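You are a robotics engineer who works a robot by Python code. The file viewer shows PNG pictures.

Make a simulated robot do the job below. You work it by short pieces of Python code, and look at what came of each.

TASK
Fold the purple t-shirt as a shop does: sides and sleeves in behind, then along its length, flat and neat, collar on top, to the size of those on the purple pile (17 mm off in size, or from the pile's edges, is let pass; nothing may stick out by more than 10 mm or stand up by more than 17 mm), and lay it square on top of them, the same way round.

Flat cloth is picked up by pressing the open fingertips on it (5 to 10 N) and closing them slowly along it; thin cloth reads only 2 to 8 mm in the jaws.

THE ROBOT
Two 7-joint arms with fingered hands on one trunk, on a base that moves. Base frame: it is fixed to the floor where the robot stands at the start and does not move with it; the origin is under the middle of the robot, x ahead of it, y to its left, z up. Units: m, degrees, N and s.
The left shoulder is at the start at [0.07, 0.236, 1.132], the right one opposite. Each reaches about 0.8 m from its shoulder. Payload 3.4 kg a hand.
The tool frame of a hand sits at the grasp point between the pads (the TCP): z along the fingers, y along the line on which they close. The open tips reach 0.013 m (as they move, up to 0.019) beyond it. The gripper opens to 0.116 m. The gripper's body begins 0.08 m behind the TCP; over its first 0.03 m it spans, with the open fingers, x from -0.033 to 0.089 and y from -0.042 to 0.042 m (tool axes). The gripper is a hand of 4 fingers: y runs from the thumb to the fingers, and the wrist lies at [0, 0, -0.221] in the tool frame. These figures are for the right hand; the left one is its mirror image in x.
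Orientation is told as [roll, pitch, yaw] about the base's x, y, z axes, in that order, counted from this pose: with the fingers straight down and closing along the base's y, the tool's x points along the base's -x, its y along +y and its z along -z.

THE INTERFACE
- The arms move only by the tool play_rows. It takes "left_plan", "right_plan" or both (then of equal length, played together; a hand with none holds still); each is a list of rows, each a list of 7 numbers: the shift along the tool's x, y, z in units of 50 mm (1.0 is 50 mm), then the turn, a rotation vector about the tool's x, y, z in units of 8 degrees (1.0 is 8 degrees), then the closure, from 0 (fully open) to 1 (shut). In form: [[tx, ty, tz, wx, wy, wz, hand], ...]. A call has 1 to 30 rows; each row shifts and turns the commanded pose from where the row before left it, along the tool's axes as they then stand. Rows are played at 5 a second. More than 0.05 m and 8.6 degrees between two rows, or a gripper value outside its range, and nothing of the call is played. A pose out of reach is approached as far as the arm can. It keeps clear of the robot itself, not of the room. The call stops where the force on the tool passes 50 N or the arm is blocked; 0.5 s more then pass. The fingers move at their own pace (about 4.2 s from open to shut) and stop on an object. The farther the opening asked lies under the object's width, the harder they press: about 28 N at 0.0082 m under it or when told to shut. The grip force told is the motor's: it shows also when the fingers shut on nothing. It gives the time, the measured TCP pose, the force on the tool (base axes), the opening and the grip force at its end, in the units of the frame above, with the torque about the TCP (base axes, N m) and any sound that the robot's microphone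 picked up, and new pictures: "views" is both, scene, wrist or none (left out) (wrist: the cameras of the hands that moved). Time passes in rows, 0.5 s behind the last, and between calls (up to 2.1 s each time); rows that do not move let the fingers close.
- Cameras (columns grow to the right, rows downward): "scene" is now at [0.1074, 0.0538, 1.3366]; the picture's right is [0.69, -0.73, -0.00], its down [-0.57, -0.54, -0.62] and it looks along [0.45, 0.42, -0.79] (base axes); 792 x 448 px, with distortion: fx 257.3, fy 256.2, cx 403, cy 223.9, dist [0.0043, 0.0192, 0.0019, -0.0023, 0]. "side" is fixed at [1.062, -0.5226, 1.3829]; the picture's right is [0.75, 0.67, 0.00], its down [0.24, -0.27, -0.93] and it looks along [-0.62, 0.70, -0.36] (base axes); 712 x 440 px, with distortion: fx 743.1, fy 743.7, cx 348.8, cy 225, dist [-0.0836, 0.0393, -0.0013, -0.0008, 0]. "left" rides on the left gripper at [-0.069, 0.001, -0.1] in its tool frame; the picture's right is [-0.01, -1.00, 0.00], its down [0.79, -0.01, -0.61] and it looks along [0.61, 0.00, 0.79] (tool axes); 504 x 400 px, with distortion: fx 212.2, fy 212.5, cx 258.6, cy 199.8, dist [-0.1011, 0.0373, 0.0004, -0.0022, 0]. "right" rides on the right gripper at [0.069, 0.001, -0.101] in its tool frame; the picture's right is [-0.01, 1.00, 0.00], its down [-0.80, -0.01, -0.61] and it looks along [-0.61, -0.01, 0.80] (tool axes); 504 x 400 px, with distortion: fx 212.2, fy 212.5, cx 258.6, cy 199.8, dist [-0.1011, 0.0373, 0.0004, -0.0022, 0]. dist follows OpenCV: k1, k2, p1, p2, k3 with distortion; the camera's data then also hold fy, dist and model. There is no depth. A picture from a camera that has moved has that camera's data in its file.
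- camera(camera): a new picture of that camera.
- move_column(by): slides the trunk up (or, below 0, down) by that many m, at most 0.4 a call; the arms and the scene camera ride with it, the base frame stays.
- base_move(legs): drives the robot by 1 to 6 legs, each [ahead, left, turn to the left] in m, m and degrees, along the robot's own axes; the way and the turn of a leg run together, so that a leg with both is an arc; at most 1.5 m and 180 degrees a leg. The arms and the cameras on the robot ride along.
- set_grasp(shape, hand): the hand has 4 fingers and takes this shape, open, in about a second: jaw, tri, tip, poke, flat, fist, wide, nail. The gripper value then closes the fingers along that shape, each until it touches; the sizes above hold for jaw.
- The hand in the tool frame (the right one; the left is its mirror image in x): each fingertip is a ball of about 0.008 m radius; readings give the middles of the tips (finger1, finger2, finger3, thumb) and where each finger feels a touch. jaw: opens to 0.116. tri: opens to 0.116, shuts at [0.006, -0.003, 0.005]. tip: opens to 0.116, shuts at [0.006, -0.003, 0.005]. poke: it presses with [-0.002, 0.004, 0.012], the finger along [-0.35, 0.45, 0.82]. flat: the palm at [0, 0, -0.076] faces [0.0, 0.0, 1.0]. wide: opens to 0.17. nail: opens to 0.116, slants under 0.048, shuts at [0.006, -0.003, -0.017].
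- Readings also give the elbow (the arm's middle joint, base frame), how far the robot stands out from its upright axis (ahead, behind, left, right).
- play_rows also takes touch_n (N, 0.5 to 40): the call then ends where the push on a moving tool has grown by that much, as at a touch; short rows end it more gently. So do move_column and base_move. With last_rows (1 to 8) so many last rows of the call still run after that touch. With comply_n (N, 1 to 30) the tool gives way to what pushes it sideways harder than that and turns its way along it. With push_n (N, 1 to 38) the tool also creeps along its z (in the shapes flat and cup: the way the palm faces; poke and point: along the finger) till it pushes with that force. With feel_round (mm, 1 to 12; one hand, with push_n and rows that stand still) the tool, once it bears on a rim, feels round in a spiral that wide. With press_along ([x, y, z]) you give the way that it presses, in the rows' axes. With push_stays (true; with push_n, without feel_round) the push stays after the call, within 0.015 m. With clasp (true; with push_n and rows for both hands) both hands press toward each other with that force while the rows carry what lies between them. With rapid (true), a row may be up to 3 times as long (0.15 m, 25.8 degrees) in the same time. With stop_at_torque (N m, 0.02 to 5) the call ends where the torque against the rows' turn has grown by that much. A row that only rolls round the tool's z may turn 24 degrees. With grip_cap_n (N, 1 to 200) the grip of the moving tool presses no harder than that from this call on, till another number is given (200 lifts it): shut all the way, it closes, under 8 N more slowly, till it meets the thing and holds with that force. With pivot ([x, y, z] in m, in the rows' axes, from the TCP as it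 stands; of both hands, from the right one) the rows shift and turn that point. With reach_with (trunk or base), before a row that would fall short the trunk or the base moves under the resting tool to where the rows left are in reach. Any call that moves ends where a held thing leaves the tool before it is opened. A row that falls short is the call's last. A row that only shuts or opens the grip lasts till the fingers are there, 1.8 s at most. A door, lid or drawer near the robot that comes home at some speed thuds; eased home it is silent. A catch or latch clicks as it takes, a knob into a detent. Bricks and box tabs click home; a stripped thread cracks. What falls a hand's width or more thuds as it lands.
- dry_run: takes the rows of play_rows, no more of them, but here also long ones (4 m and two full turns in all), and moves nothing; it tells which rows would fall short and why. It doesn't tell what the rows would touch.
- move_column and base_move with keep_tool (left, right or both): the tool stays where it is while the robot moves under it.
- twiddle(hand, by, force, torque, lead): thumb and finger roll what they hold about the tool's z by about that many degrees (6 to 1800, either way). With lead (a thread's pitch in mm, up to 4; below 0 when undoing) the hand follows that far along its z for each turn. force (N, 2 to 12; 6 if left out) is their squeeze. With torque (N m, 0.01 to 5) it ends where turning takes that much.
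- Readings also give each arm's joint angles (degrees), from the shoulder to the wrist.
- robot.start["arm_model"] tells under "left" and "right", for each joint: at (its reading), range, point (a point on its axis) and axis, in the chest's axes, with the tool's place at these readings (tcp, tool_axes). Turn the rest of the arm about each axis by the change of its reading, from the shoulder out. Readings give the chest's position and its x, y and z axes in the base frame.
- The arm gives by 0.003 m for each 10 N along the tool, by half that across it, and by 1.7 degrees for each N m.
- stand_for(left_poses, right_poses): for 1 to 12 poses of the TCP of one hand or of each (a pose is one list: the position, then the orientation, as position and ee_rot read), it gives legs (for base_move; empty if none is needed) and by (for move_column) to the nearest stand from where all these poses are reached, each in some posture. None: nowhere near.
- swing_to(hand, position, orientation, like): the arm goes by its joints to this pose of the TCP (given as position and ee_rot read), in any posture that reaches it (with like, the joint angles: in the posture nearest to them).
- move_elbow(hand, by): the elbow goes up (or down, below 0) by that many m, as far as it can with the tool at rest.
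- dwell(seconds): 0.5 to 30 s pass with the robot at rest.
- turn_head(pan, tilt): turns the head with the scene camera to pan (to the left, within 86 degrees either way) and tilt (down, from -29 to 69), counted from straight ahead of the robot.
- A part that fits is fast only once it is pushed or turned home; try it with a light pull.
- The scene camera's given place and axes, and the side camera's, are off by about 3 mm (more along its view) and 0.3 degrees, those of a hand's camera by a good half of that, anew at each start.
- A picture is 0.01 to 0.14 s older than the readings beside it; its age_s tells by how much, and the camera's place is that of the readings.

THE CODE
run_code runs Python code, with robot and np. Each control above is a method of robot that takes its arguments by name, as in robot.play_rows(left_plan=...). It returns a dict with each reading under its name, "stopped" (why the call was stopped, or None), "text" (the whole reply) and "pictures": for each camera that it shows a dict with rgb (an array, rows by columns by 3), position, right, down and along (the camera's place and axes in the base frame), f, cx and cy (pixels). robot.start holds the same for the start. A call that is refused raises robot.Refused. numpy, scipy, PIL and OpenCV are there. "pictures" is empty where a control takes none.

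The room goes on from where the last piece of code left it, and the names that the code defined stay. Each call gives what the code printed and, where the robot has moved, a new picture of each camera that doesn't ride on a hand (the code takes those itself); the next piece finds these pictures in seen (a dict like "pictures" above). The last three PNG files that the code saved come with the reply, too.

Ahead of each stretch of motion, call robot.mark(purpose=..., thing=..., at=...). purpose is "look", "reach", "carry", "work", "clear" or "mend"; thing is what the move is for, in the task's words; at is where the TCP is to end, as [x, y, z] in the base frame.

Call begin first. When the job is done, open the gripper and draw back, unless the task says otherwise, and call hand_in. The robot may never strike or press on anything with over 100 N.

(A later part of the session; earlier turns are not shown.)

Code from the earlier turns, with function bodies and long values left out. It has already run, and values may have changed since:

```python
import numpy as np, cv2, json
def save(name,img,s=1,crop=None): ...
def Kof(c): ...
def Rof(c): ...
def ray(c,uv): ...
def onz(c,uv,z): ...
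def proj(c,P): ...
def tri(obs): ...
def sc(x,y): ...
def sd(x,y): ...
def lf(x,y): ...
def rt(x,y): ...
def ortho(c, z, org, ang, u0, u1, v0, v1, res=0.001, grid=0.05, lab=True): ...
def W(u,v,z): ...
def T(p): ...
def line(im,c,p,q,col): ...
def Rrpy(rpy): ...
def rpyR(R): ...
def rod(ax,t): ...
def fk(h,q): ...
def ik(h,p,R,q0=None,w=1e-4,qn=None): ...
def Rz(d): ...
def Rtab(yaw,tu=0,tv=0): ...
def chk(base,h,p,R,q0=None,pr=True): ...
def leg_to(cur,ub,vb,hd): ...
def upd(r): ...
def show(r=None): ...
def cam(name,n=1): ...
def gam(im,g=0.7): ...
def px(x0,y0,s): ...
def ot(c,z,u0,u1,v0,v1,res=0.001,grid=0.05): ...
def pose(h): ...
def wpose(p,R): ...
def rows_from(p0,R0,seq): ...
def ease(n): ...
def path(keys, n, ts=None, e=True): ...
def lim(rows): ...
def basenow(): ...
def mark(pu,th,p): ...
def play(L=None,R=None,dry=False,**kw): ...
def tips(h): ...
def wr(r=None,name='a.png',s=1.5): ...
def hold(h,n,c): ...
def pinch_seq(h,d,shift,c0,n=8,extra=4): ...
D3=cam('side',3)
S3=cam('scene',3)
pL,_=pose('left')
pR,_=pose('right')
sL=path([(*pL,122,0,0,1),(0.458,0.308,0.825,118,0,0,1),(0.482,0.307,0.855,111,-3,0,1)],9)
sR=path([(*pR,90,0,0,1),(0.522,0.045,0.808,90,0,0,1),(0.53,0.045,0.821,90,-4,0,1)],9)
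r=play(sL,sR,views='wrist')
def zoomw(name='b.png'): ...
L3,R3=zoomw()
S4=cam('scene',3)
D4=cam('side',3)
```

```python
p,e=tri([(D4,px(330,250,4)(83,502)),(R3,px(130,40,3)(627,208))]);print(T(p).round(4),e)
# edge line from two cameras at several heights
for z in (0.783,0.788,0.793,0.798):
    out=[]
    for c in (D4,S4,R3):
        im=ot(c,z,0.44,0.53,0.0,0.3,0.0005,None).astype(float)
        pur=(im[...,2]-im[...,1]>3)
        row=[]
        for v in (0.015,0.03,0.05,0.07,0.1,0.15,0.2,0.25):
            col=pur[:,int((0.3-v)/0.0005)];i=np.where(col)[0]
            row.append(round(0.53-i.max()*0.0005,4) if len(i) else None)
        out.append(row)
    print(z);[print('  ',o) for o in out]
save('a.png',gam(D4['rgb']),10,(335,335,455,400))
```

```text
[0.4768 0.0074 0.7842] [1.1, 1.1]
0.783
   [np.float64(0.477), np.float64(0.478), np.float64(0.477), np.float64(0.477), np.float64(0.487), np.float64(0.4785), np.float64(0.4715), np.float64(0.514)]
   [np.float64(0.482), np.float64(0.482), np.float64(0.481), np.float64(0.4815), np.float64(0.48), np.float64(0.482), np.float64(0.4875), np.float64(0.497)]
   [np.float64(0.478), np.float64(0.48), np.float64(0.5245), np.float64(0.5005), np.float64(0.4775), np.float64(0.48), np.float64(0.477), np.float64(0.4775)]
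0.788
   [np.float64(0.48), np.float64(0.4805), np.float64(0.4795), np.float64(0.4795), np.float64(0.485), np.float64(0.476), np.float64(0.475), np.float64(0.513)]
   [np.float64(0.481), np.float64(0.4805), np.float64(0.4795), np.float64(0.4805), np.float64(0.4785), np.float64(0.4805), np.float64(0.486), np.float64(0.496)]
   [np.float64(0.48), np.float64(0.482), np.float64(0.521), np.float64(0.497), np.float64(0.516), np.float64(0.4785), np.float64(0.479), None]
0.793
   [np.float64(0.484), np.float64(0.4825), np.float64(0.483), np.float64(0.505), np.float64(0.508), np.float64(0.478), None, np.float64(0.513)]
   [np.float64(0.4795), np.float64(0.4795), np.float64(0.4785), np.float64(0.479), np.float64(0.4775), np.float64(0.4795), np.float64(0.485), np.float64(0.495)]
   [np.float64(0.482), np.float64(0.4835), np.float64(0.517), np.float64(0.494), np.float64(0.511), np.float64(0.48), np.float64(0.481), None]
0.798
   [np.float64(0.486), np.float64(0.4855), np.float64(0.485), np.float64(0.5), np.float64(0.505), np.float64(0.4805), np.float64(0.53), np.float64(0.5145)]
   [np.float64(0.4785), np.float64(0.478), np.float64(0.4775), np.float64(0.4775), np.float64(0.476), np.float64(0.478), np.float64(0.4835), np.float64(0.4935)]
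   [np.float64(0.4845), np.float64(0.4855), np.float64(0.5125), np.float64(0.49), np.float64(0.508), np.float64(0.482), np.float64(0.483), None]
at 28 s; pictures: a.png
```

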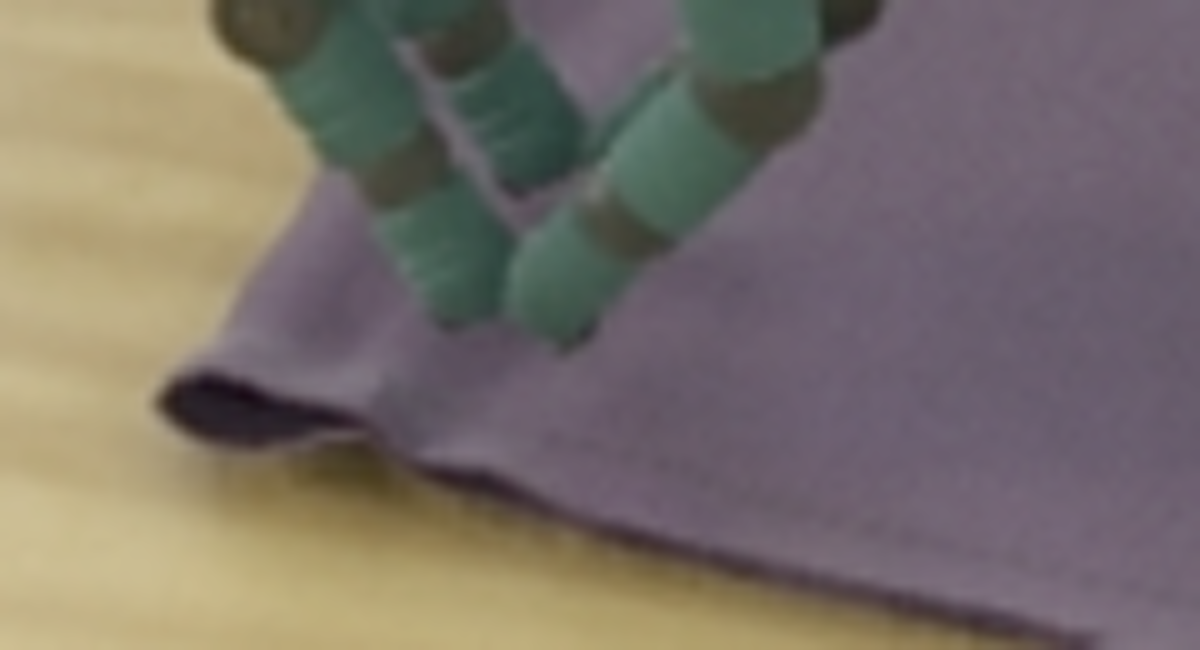

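```python
pR,_=pose('right')
mark('mend','near side of the purple t-shirt, by the hem',(0.5045,0.047,0.796))
sR=path([(*pR,90,0,0,0.73),(0.508,0.047,0.811,90,1,0,0.73),(0.5045,0.047,0.804,90,1,0,0.73)],7,[0,.65,1])
r=play(None,sR)
sR=[(np.array([0.5045,0.047,z]),Rtab(90,1),0.73) for z in (0.800,0.7975,0.797,0.797,0.797,0.797,0.797)]
r=play(None,sR,push_n=8,views='wrist');print(tips('right'))
A=r['pictures']['right']['rgb']
r=play(None,pinch_seq('right',(1,0),0.020,0.73,n=8,extra=4),push_n=8,views='wrist');print(tips('right'))
R3=cam('right',3)
save('a.png',gam(np.hstack([A[60:270,140:340],R3['rgb'][60:270,140:340]]),0.7),3.6)
save('b.png',gam(cam('side',3)['rgb']),8,(335,325,475,415))
```

```text
stopped None
l [0.4652 0.3081 0.8331] rpy [  0.5  -0.2 116.1] F [-1.2 -0.5 -0.4] open 0.0145 grip 28.5 q [53.2, 57.8, -90.5, 136.7, -126.3, 83.1, 107.6]
r [0.5043 0.0472 0.8042] rpy [-1.   0.1 90.2] F [-0.3 -0.5  1.1] open 0.0296 grip 0.1 q [64.1, 40.5, -101.9, 122.1, -123.8, 77.6, 87.2]
base [0.191 0.154] -0.5 chest z 1.2107 t 29.5
["right joints allow a turn about the tool's z of: [120.0, -280.0]"]
stopped None
l [0.4649 0.3081 0.8331] rpy [  0.5  -0.2 116.1] F [-0.9 -0.8 -0.3] open 0.0145 grip 28.0 q [53.2, 57.8, -90.5, 136.6, -126.2, 83.1, 107.6]
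r [0.5044 0.0467 0.7952] rpy [-0.9  0.1 90.2] F [-1.2 -1.5  7.2] open 0.0322 grip 0.1 q [63.2, 40.2, -102.3, 120.7, -124.6, 76.6, 86.7]
base [0.191 0.154] -0.5 chest z 1.2107 t 31.6
["right joints allow a turn about the tool's z of: [120.0, -280.0]"]
[[0.4819 0.0278 0.7913]
 [0.4814 0.0646 0.7898]
 [0.5277 0.0664 0.7918]
 [0.5274 0.0289 0.7922]]
stopped None
l [0.4646 0.3083 0.8332] rpy [ 5.000e-01 -1.000e-01  1.161e+02] F [-0.9 -0.5 -0.4] open 0.0145 grip 28.0 q [53.2, 57.8, -90.5, 136.6, -126.2, 83.0, 107.6]
r [0.5243 0.0476 0.793 ] rpy [-0.9 -0.1 89.7] F [-1.9 -0.7  7. ] open 0.0139 grip 27.9 q [63.6, 39.2, -101.0, 116.7, -122.7, 75.6, 83.8]
base [0.191 0.154] -0.5 chest z 1.2108 t 34.4
["right joints allow a turn about the tool's z of: [130.0, -270.0]"]
[[0.5187 0.028  0.7921]
 [0.516  0.0666 0.7923]
 [0.5311 0.0672 0.7909]
 [0.5343 0.0297 0.7913]]
at 34 s; pictures: scene, side, a.png, b.png
```

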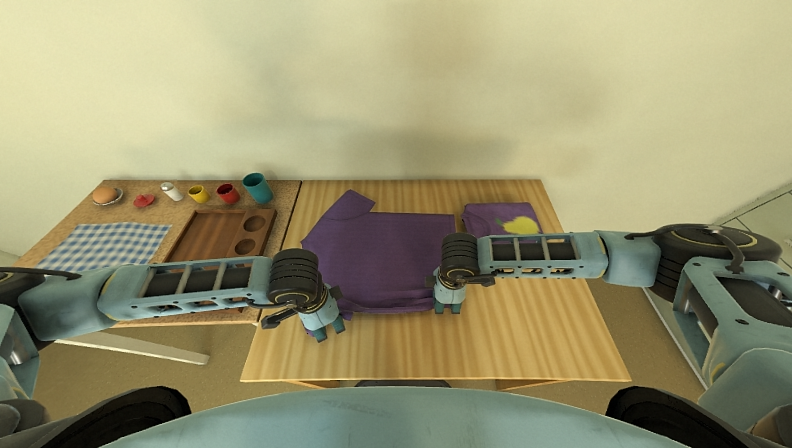

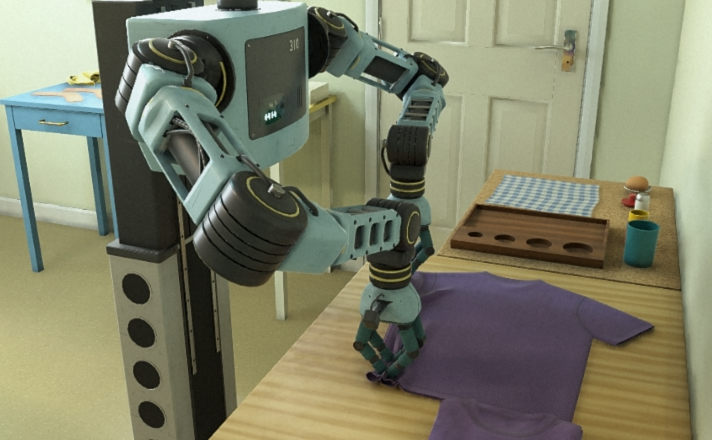

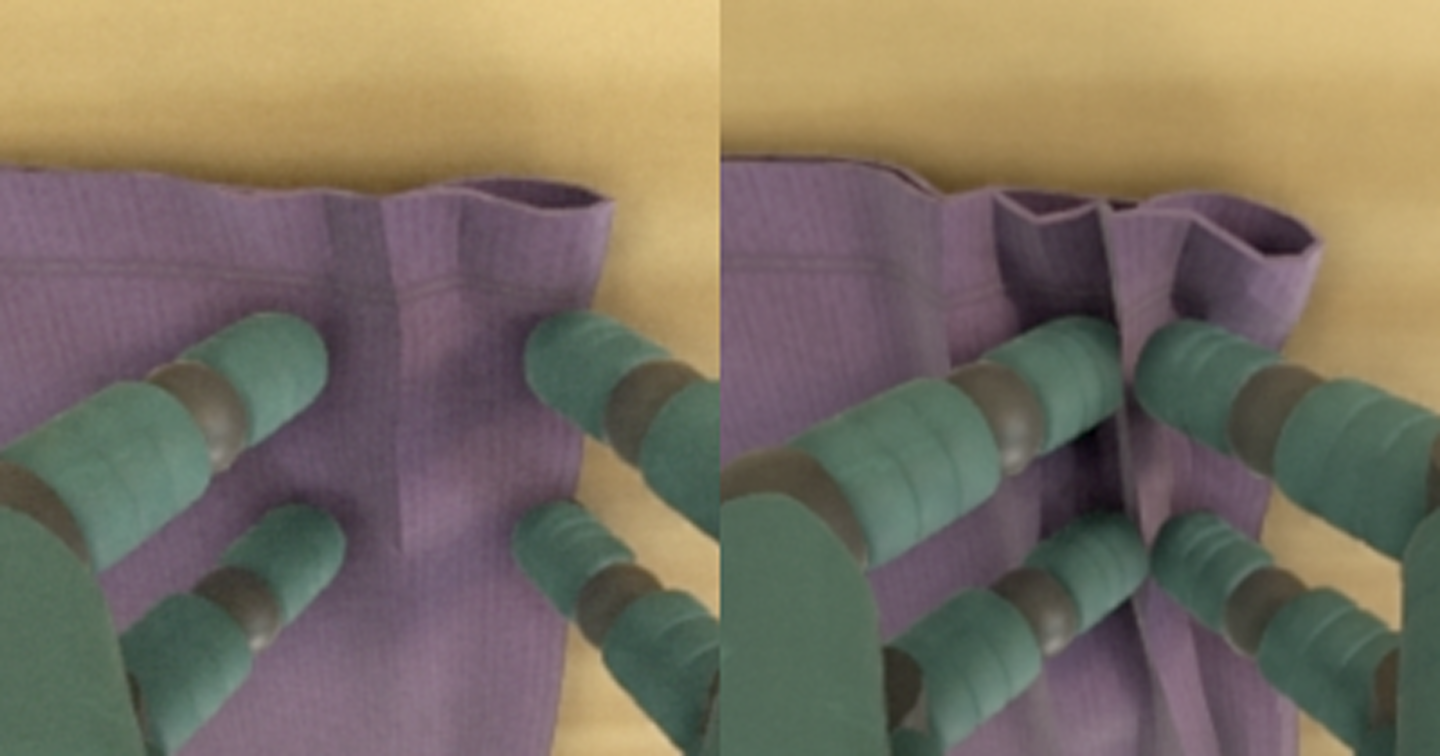

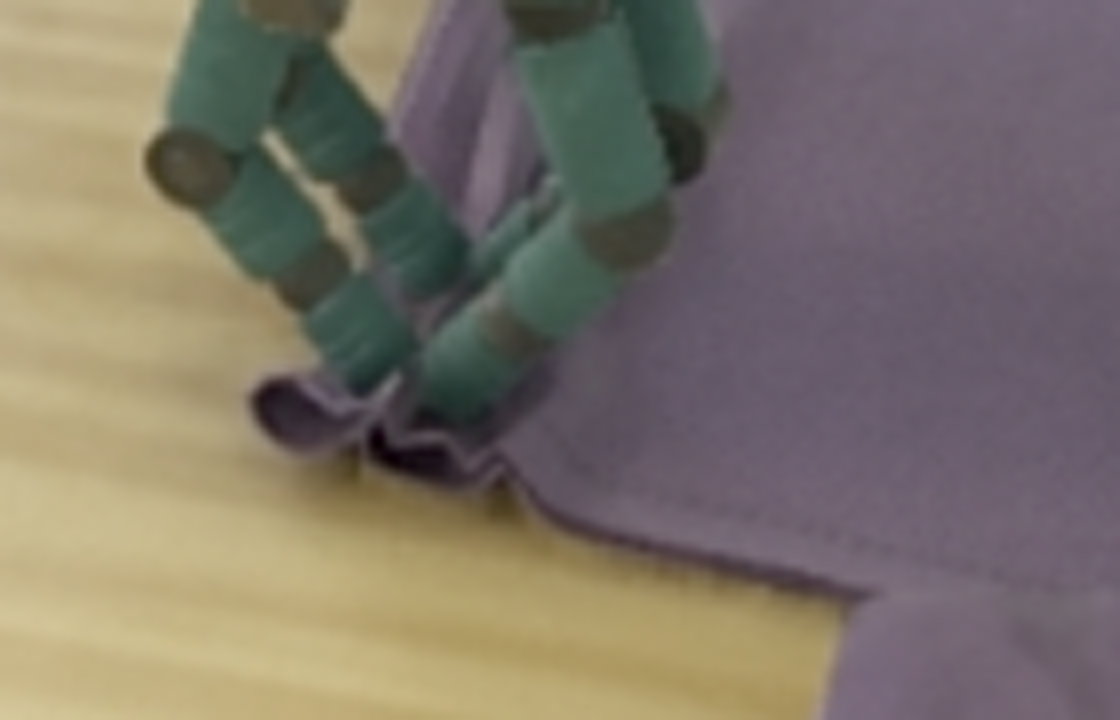

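```python
pL,_=pose('left');pR,_=pose('right')
sL=path([(*pL,116,0,0,1),(0.482,0.307,0.856,111,-3,0,1)],9)
sR=path([(*pR,90,1,0,1),(0.522,0.0475,0.808,90,0,0,1),(0.525,0.0475,0.824,90,-4,0,1)],9)
mark('work','near sleeve and side of the purple t-shirt',(0.65,0.305,0.805))
r=play(sL,sR)
L3,R3=zoomw('a.png')
D4=cam('side',3);S4=cam('scene',3)
save('b.png',gam(D4['rgb']),4,(330,230,680,440))
save('c.png',np.hstack([ot(D4,0.783,0.40,0.92,-0.08,0.5,0.0008),ot(S4,0.783,0.40,0.92,-0.08,0.5,0.0008)]))
```

```text
stopped None
l [0.4821 0.3067 0.8558] rpy [  2.8  -1.1 111.2] F [-0.6 -0.2  0.4] open 0.0145 grip 28.1 q [57.1, 56.7, -87.1, 134.6, -117.3, 85.8, 99.9]
r [0.5253 0.0468 0.8212] rpy [ 4.  -0.1 90.2] F [-0.8  0.4  0. ] open 0.0139 grip 27.5 q [66.1, 39.8, -97.5, 116.9, -113.3, 79.3, 79.8]
base [0.191 0.154] -0.5 chest z 1.2107 t 36.6
["left joints allow a turn about the tool's z of: [280.0, -90.0]", "right joints allow a turn about the tool's z of: [120.0, -260.0]"]
at 40 s; pictures: scene, side, a.png, b.png, c.png
```

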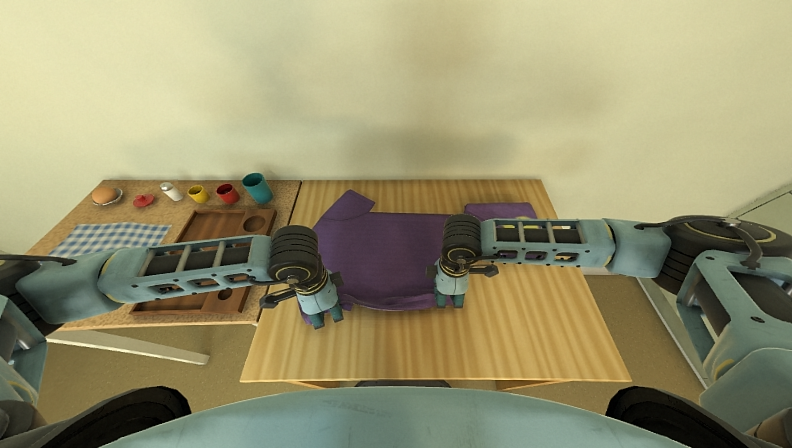

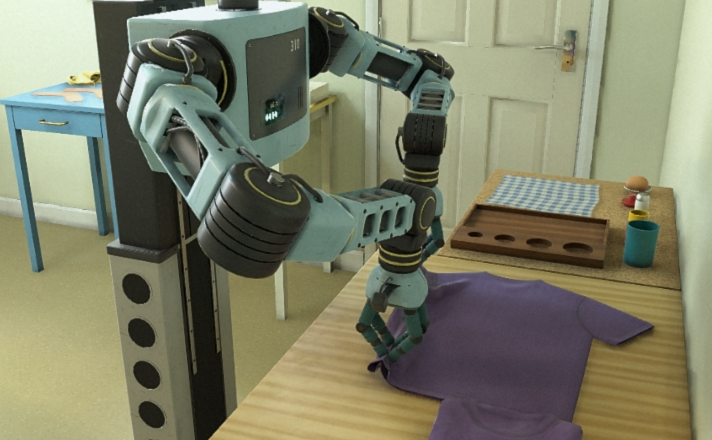

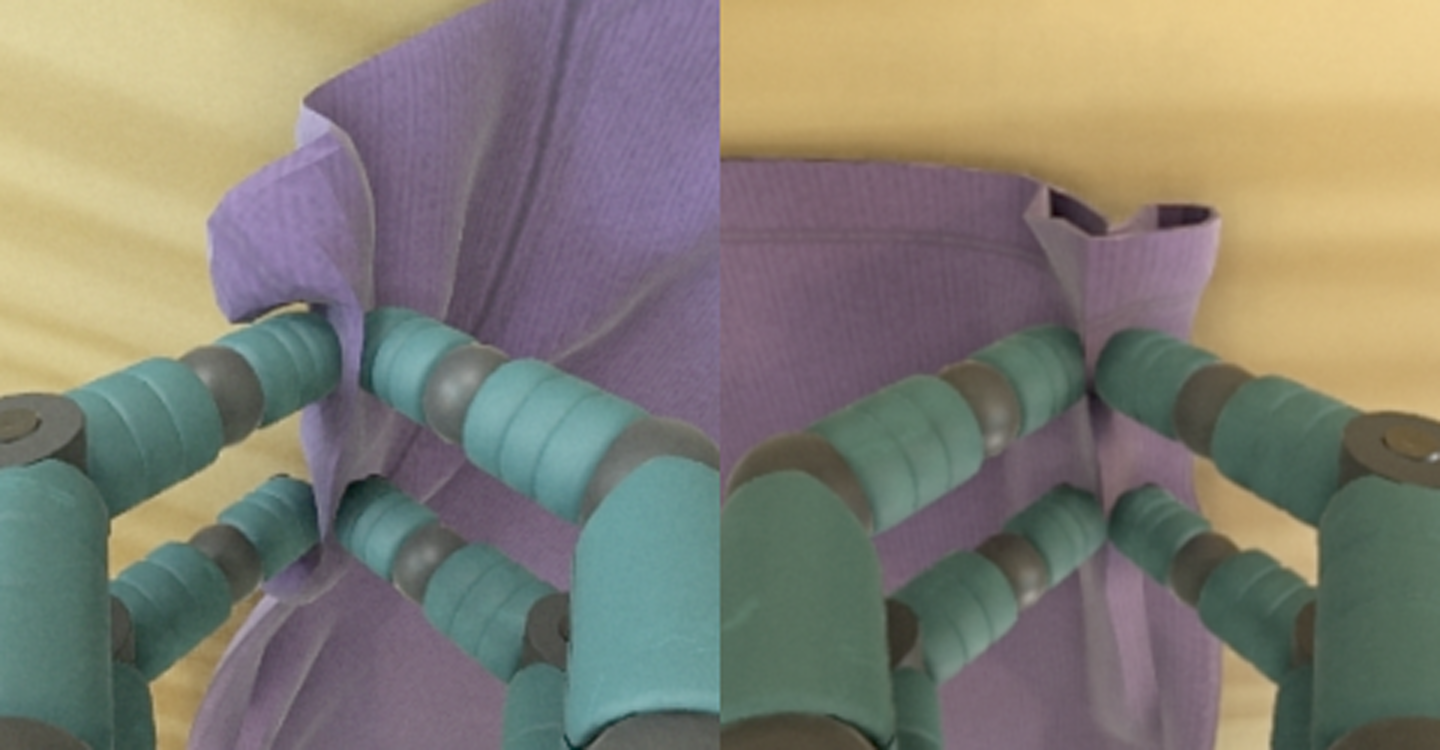

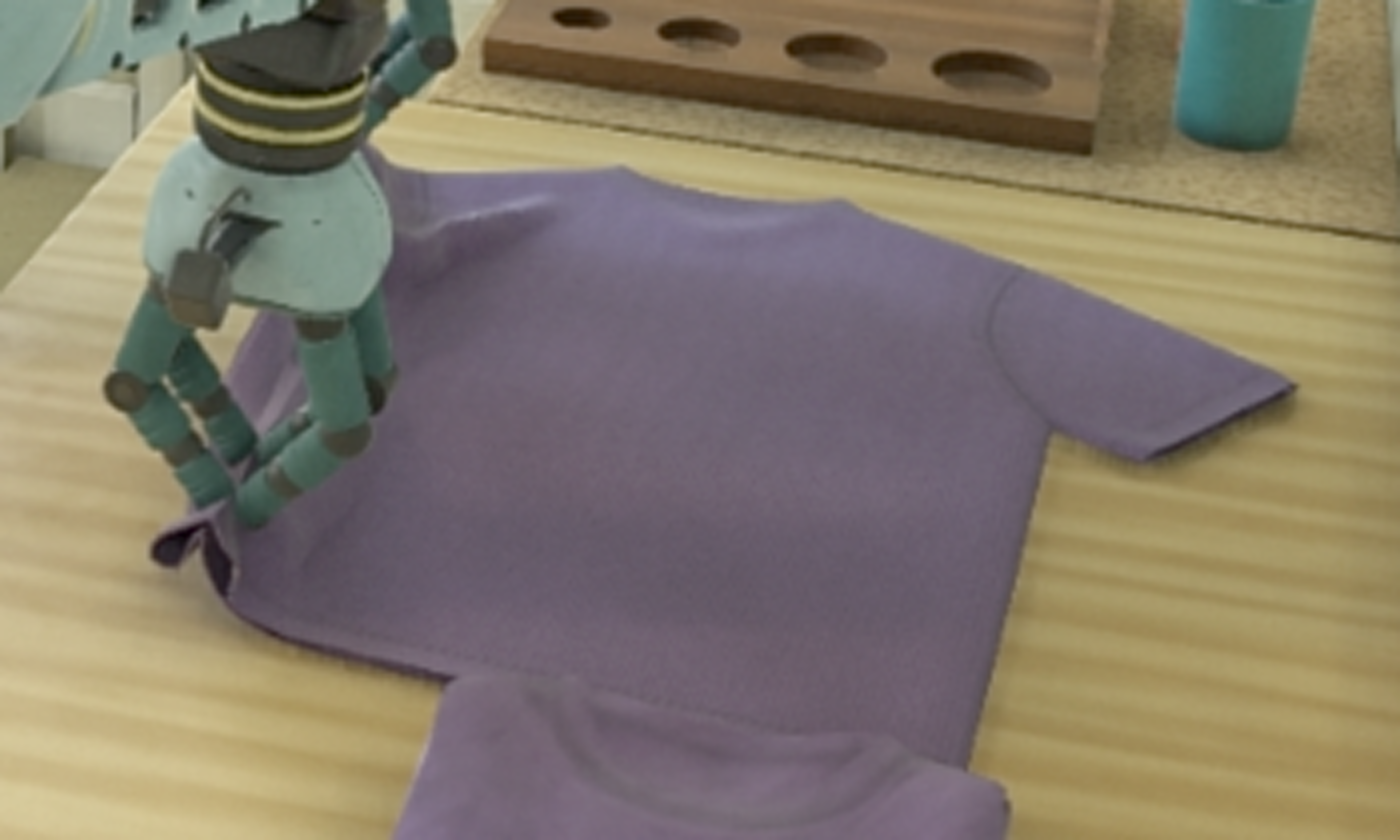

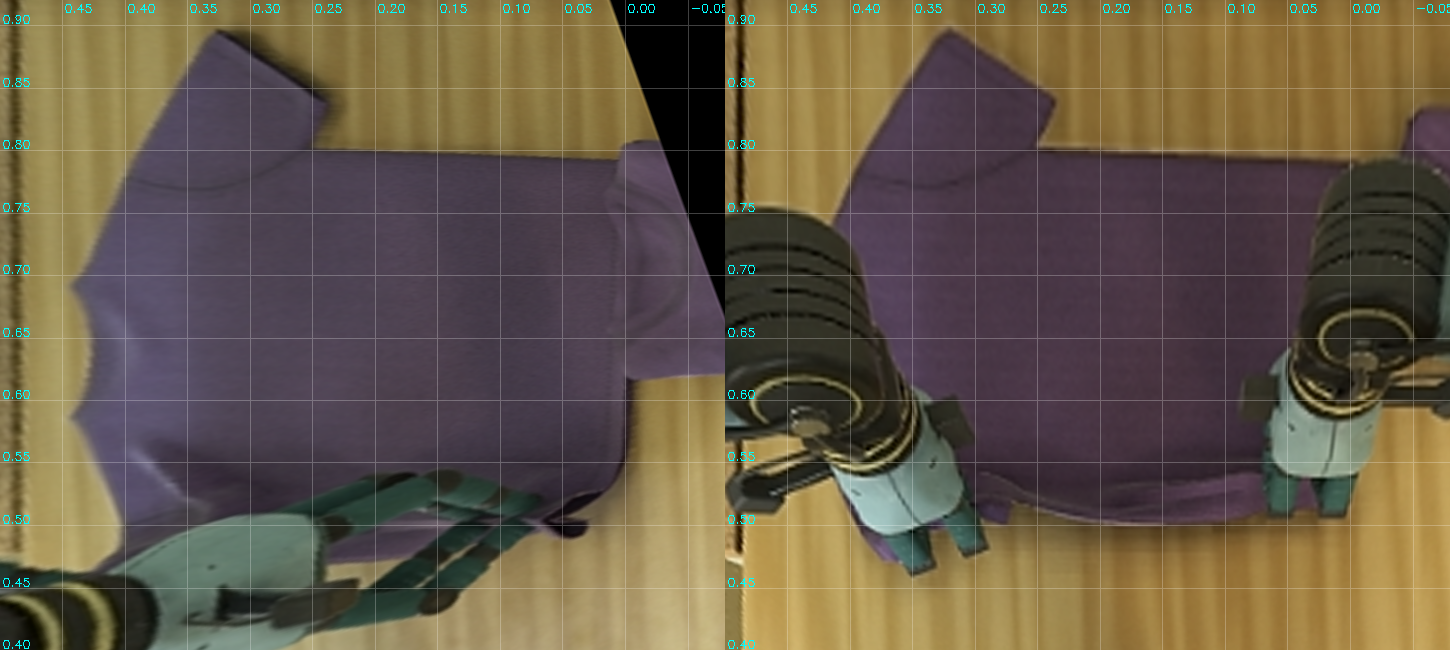

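```python
pL,_=pose('left');pR,_=pose('right')
sL=path([(*pL,111,-3,0,1),(0.52,0.304,0.884,100,-8,0,1),(0.565,0.30,0.893,88,-14,0,1),(0.612,0.297,0.877,76,-19,0,1)],14)
sR=path([(*pR,90,-4,0,1),(0.533,0.047,0.830,89.5,-12,0,1),(0.547,0.046,0.832,89,-21,0,1),(0.562,0.045,0.826,88,-29,0,1)],14)
play(sL,sR,dry=True)
r=play(sL,sR)
def look3():
    global Lc,Rc,Dc,Sc
    Lc=cam('left',2);Rc=cam('right',2);Dc=cam('side',2);Sc=cam('scene',2)
    save('a.png',gam(np.hstack([Lc['rgb'],Rc['rgb']]),0.75),1.5)
    save('b.png',gam(Dc['rgb']),4,(330,210,680,440))
look3()
save('c.png',gam(Sc['rgb']),6,(270,170,500,350))
```

```text
[(np.float64(0.25), np.float64(0.46)), (np.float64(0.08), np.float64(0.31))]
['every row is in reach', 'right fingertips at the last pose, as now bent (base frame): [[0.511, 0.22, 0.829], [0.496, 0.255, 0.828], [0.509, 0.259, 0.82], [0.523, 0.225, 0.82]]']
stopped None
l [0.6122 0.296  0.8773] rpy [18.2  4.6 76.7] F [-0.5 -0.   0.8] open 0.0142 grip 27.6 q [66.9, 36.7, -81.1, 91.3, -93.3, 96.2, 40.3]
r [0.5619 0.045  0.8262] rpy [28.8  1.  88.4] F [-1.4 -0.9  1.6] open 0.0139 grip 27.6 q [66.0, 27.9, -91.3, 84.3, -86.2, 91.4, 57.9]
base [0.191 0.154] -0.5 chest z 1.2107 t 44.4
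["left joints allow a turn about the tool's z of: [210.0, -130.0]", "right joints allow a turn about the tool's z of: [110.0, -230.0]"]
at 46 s; pictures: scene, side, a.png, b.png, c.png
```

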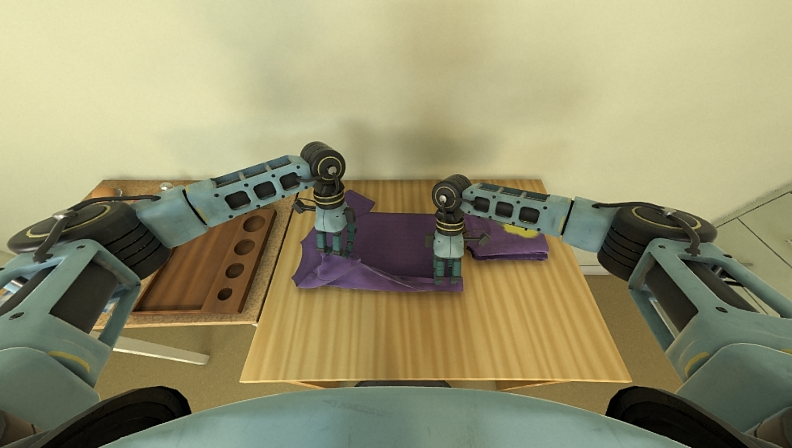

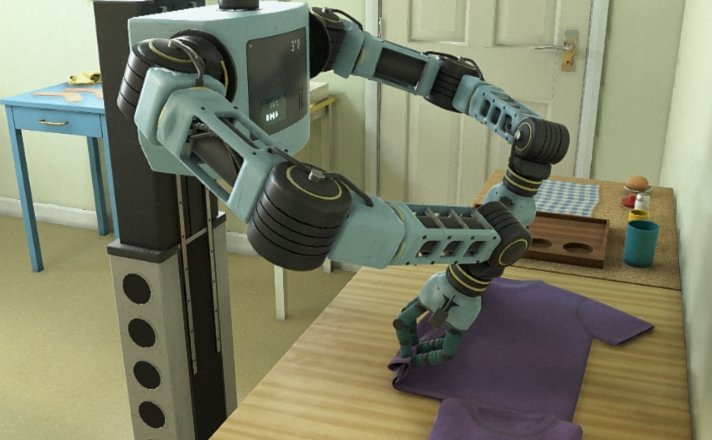

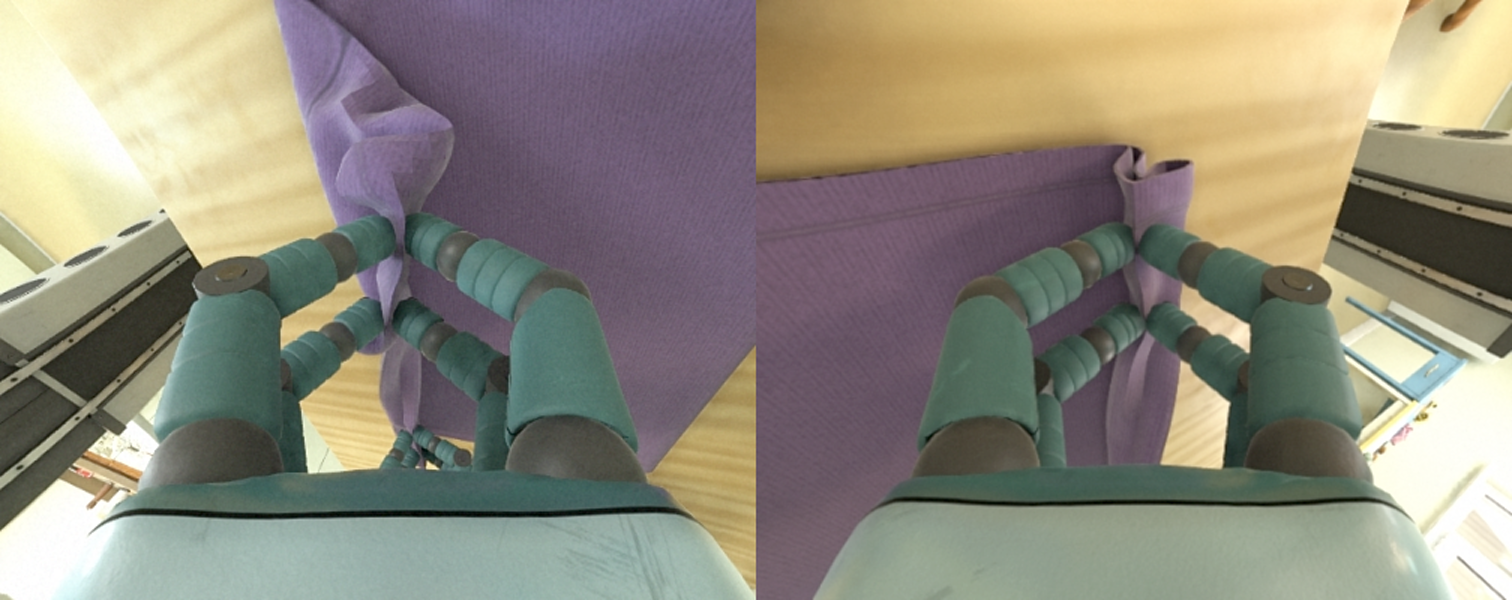

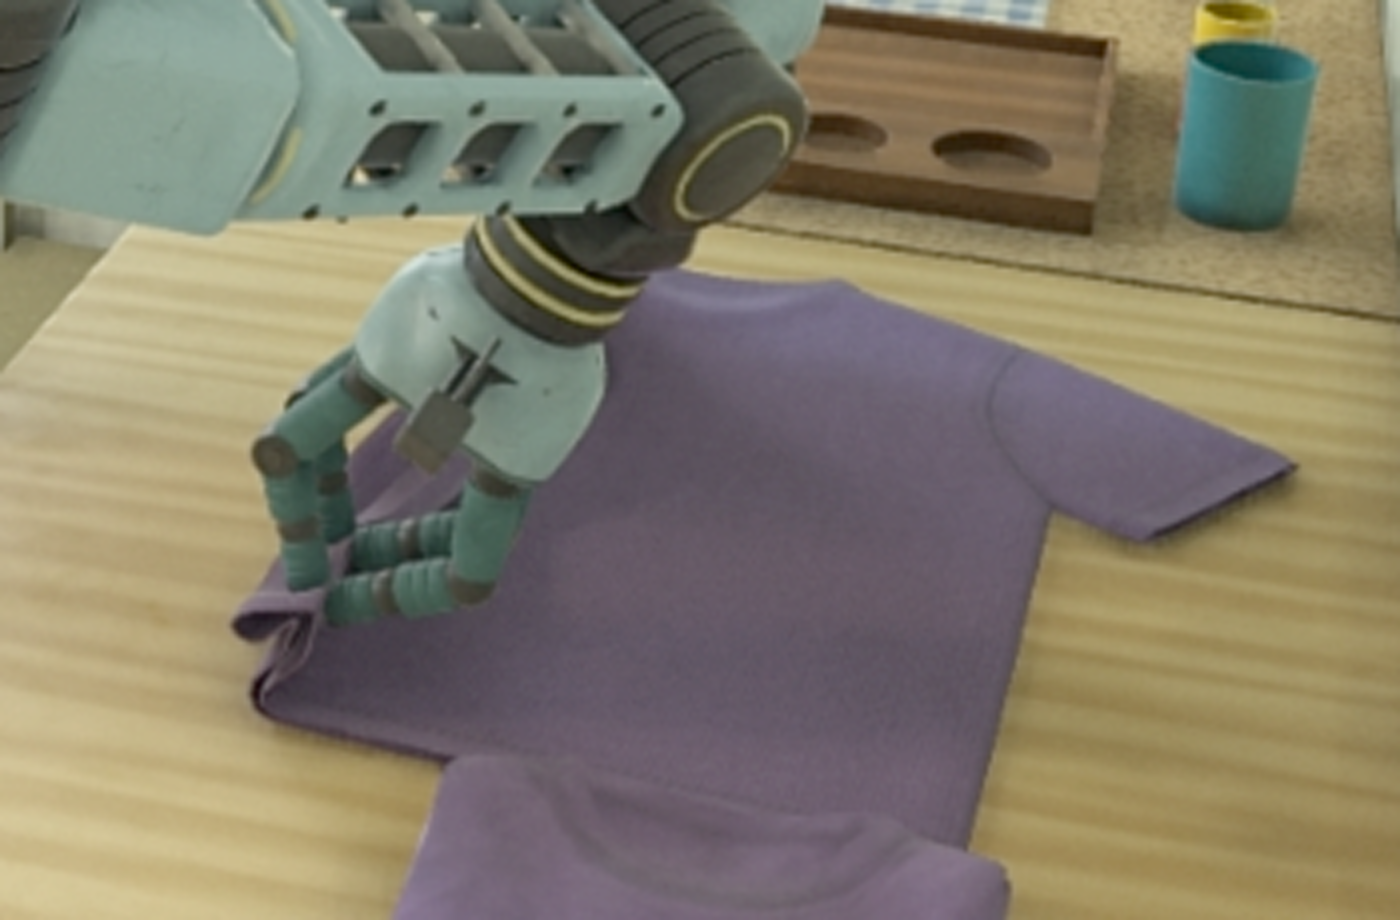

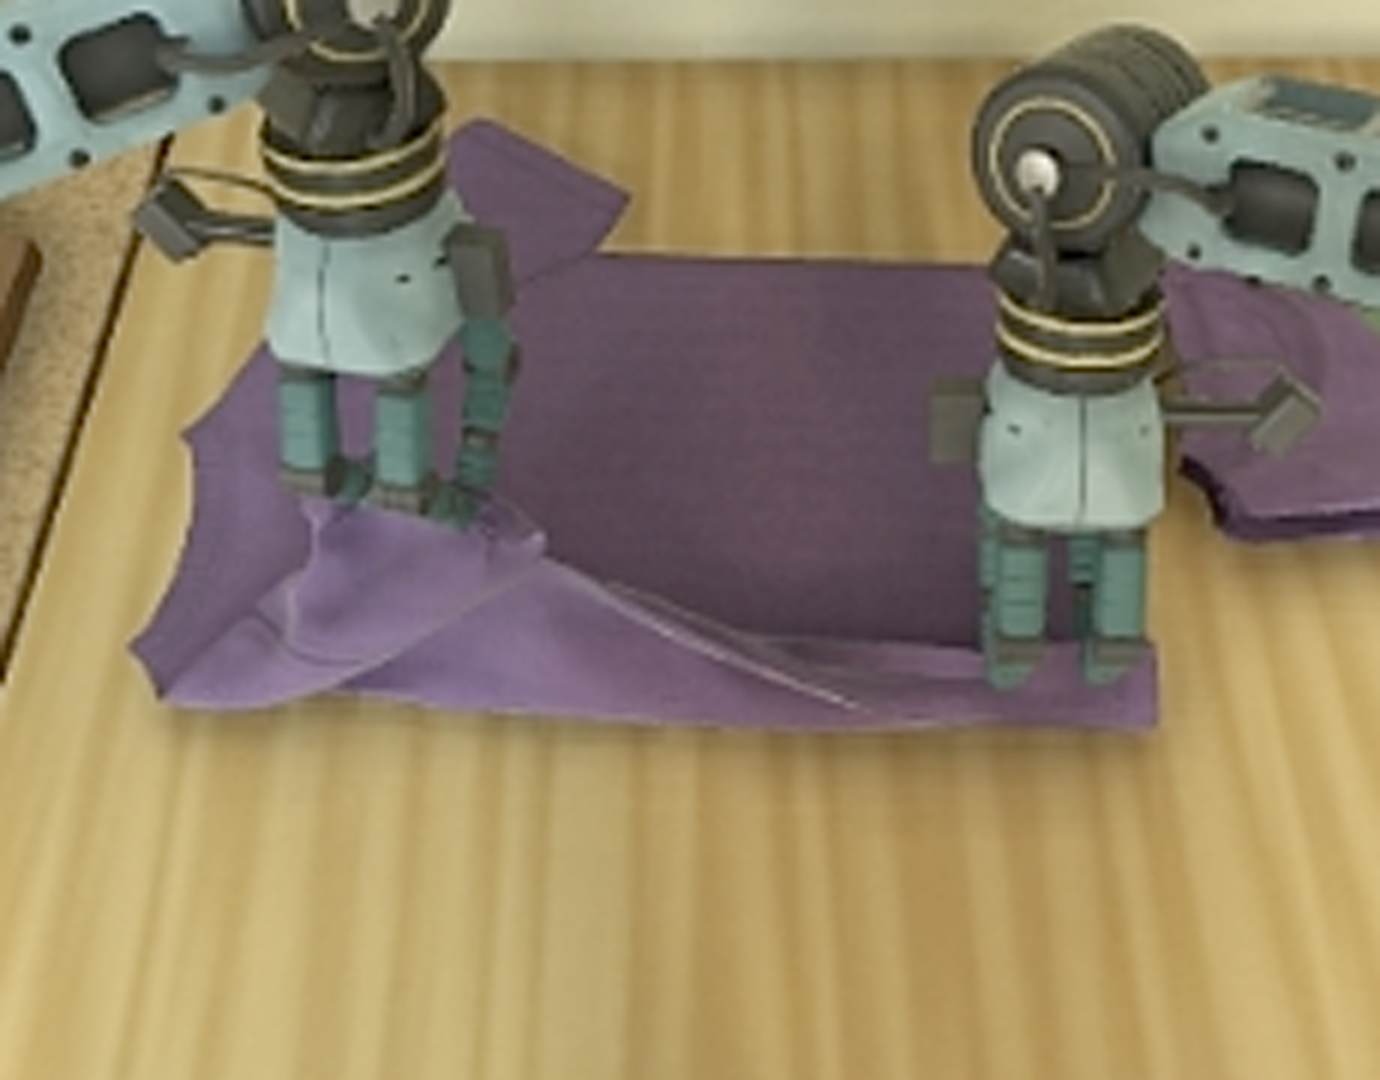

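```python
save('a.png',gam(ot(Sc,0.787,0.48,0.92,-0.06,0.48,0.0004,0.02),0.75))
save('b.png',gam(Lc['rgb'],0.7),4,(130,0,380,330))
```

```text
at 46 s; pictures: a.png, b.png
```

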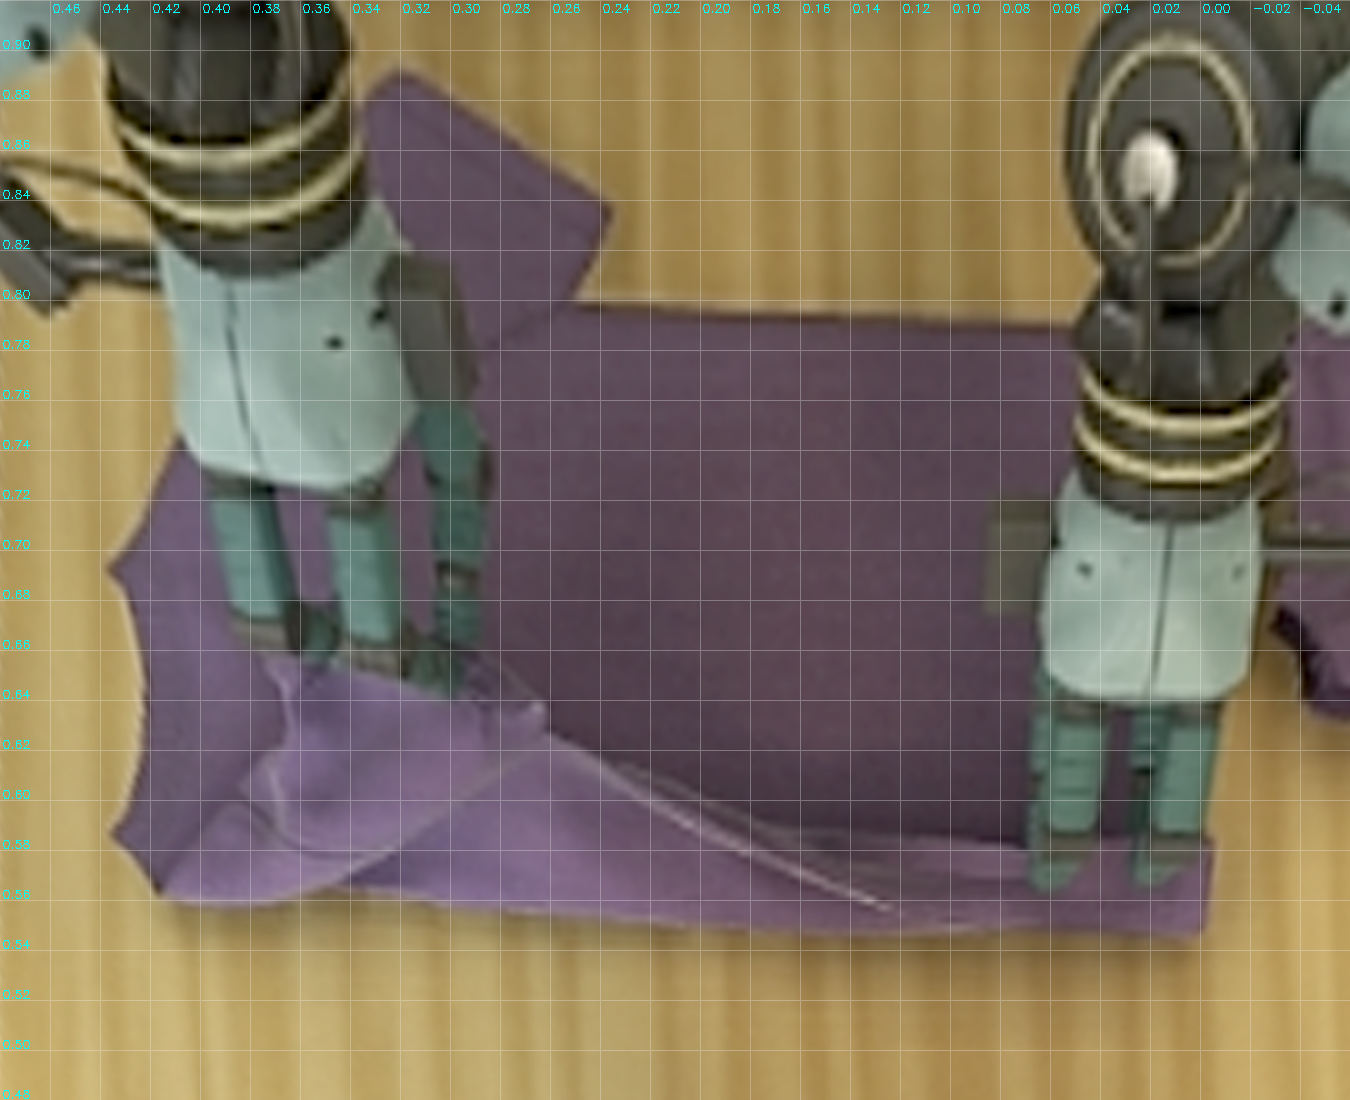

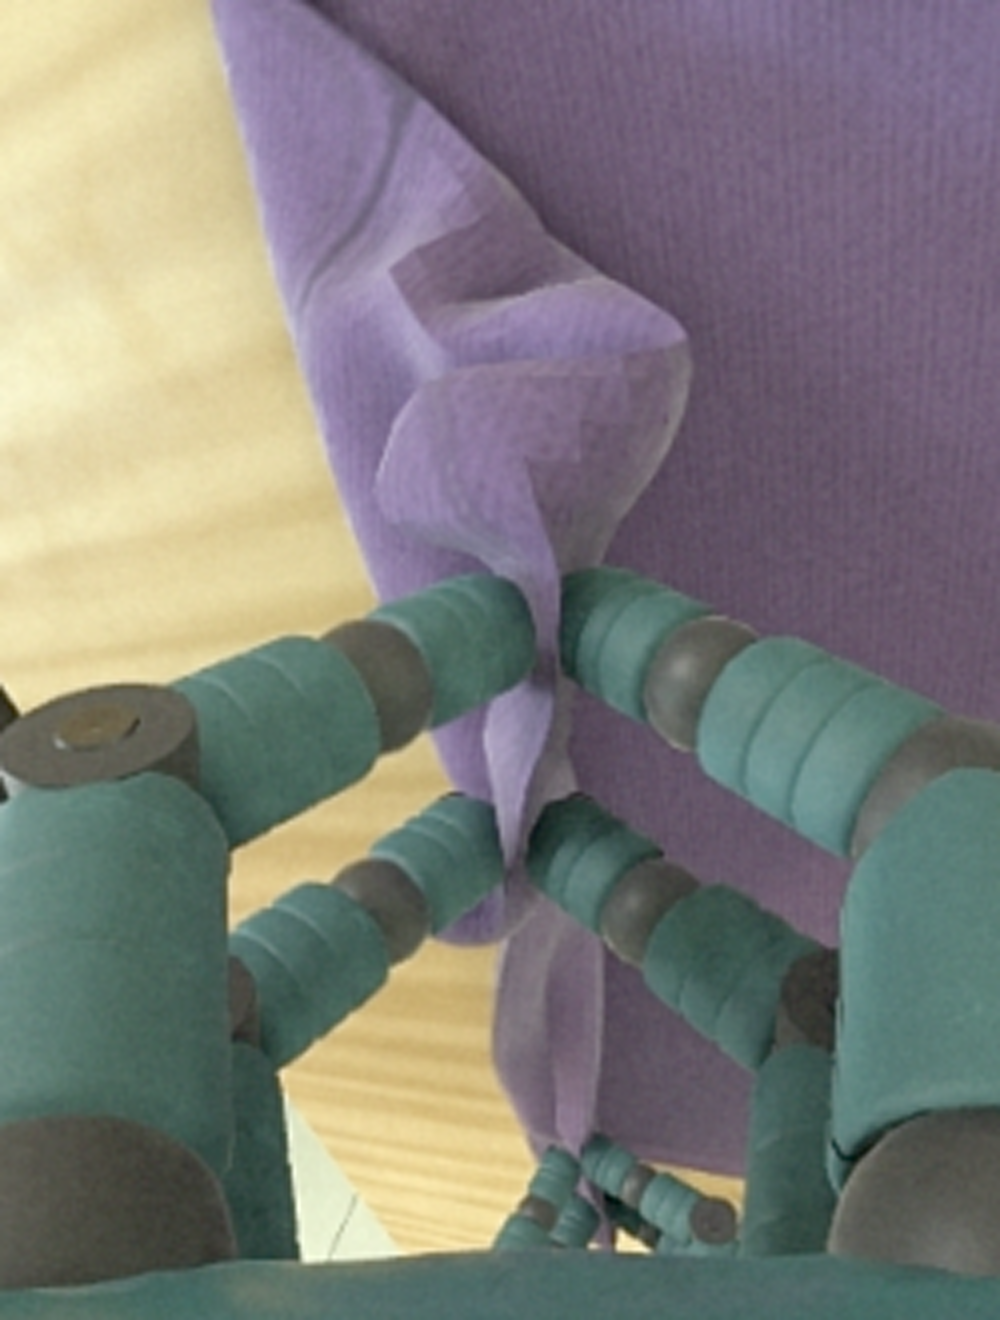

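```python
pL,_=pose('left');pR,_=pose('right')
sL=path([(*pL,76,-19,0,1),(0.642,0.295,0.847,65,-22,0,1),(0.656,0.294,0.812,57,-22,0,1)],10)
sR=path([(*pR,88,-29,0,1),(0.570,0.045,0.818,87,-33,0,1),(0.575,0.045,0.808,86,-35,0,1)],10)
play(sL,sR,dry=True)
r=play(sL,sR)
look3()
save('c.png',gam(ot(Sc,0.787,0.48,0.82,-0.06,0.48,0.0004,0.02),0.75))
```

```text
[(np.float64(0.2), np.float64(0.32)), (np.float64(0.06), np.float64(0.12))]
['every row is in reach', 'right fingertips at the last pose, as now bent (base frame): [[0.523, 0.225, 0.812], [0.509, 0.26, 0.81], [0.521, 0.263, 0.801], [0.534, 0.229, 0.801]]']
stopped None
l [0.6554 0.295  0.8118] rpy [19.2 11.8 58.9] F [-1.1 -0.   2. ] open 0.0142 grip 27.9 q [64.7, 23.5, -84.1, 63.6, -94.7, 93.0, 7.1]
r [0.5753 0.0452 0.8077] rpy [35.1  2.5 86.7] F [ 0.3 -0.7  2.5] open 0.0139 grip 28.0 q [64.3, 20.8, -91.4, 68.3, -82.8, 95.1, 51.6]
base [0.191 0.154] -0.5 chest z 1.2107 t 50.9
["left joints allow a turn about the tool's z of: [170.0, -160.0]", "right joints allow a turn about the tool's z of: [120.0, -220.0]"]
at 52 s; pictures: scene, side, a.png, b.png, c.png
```

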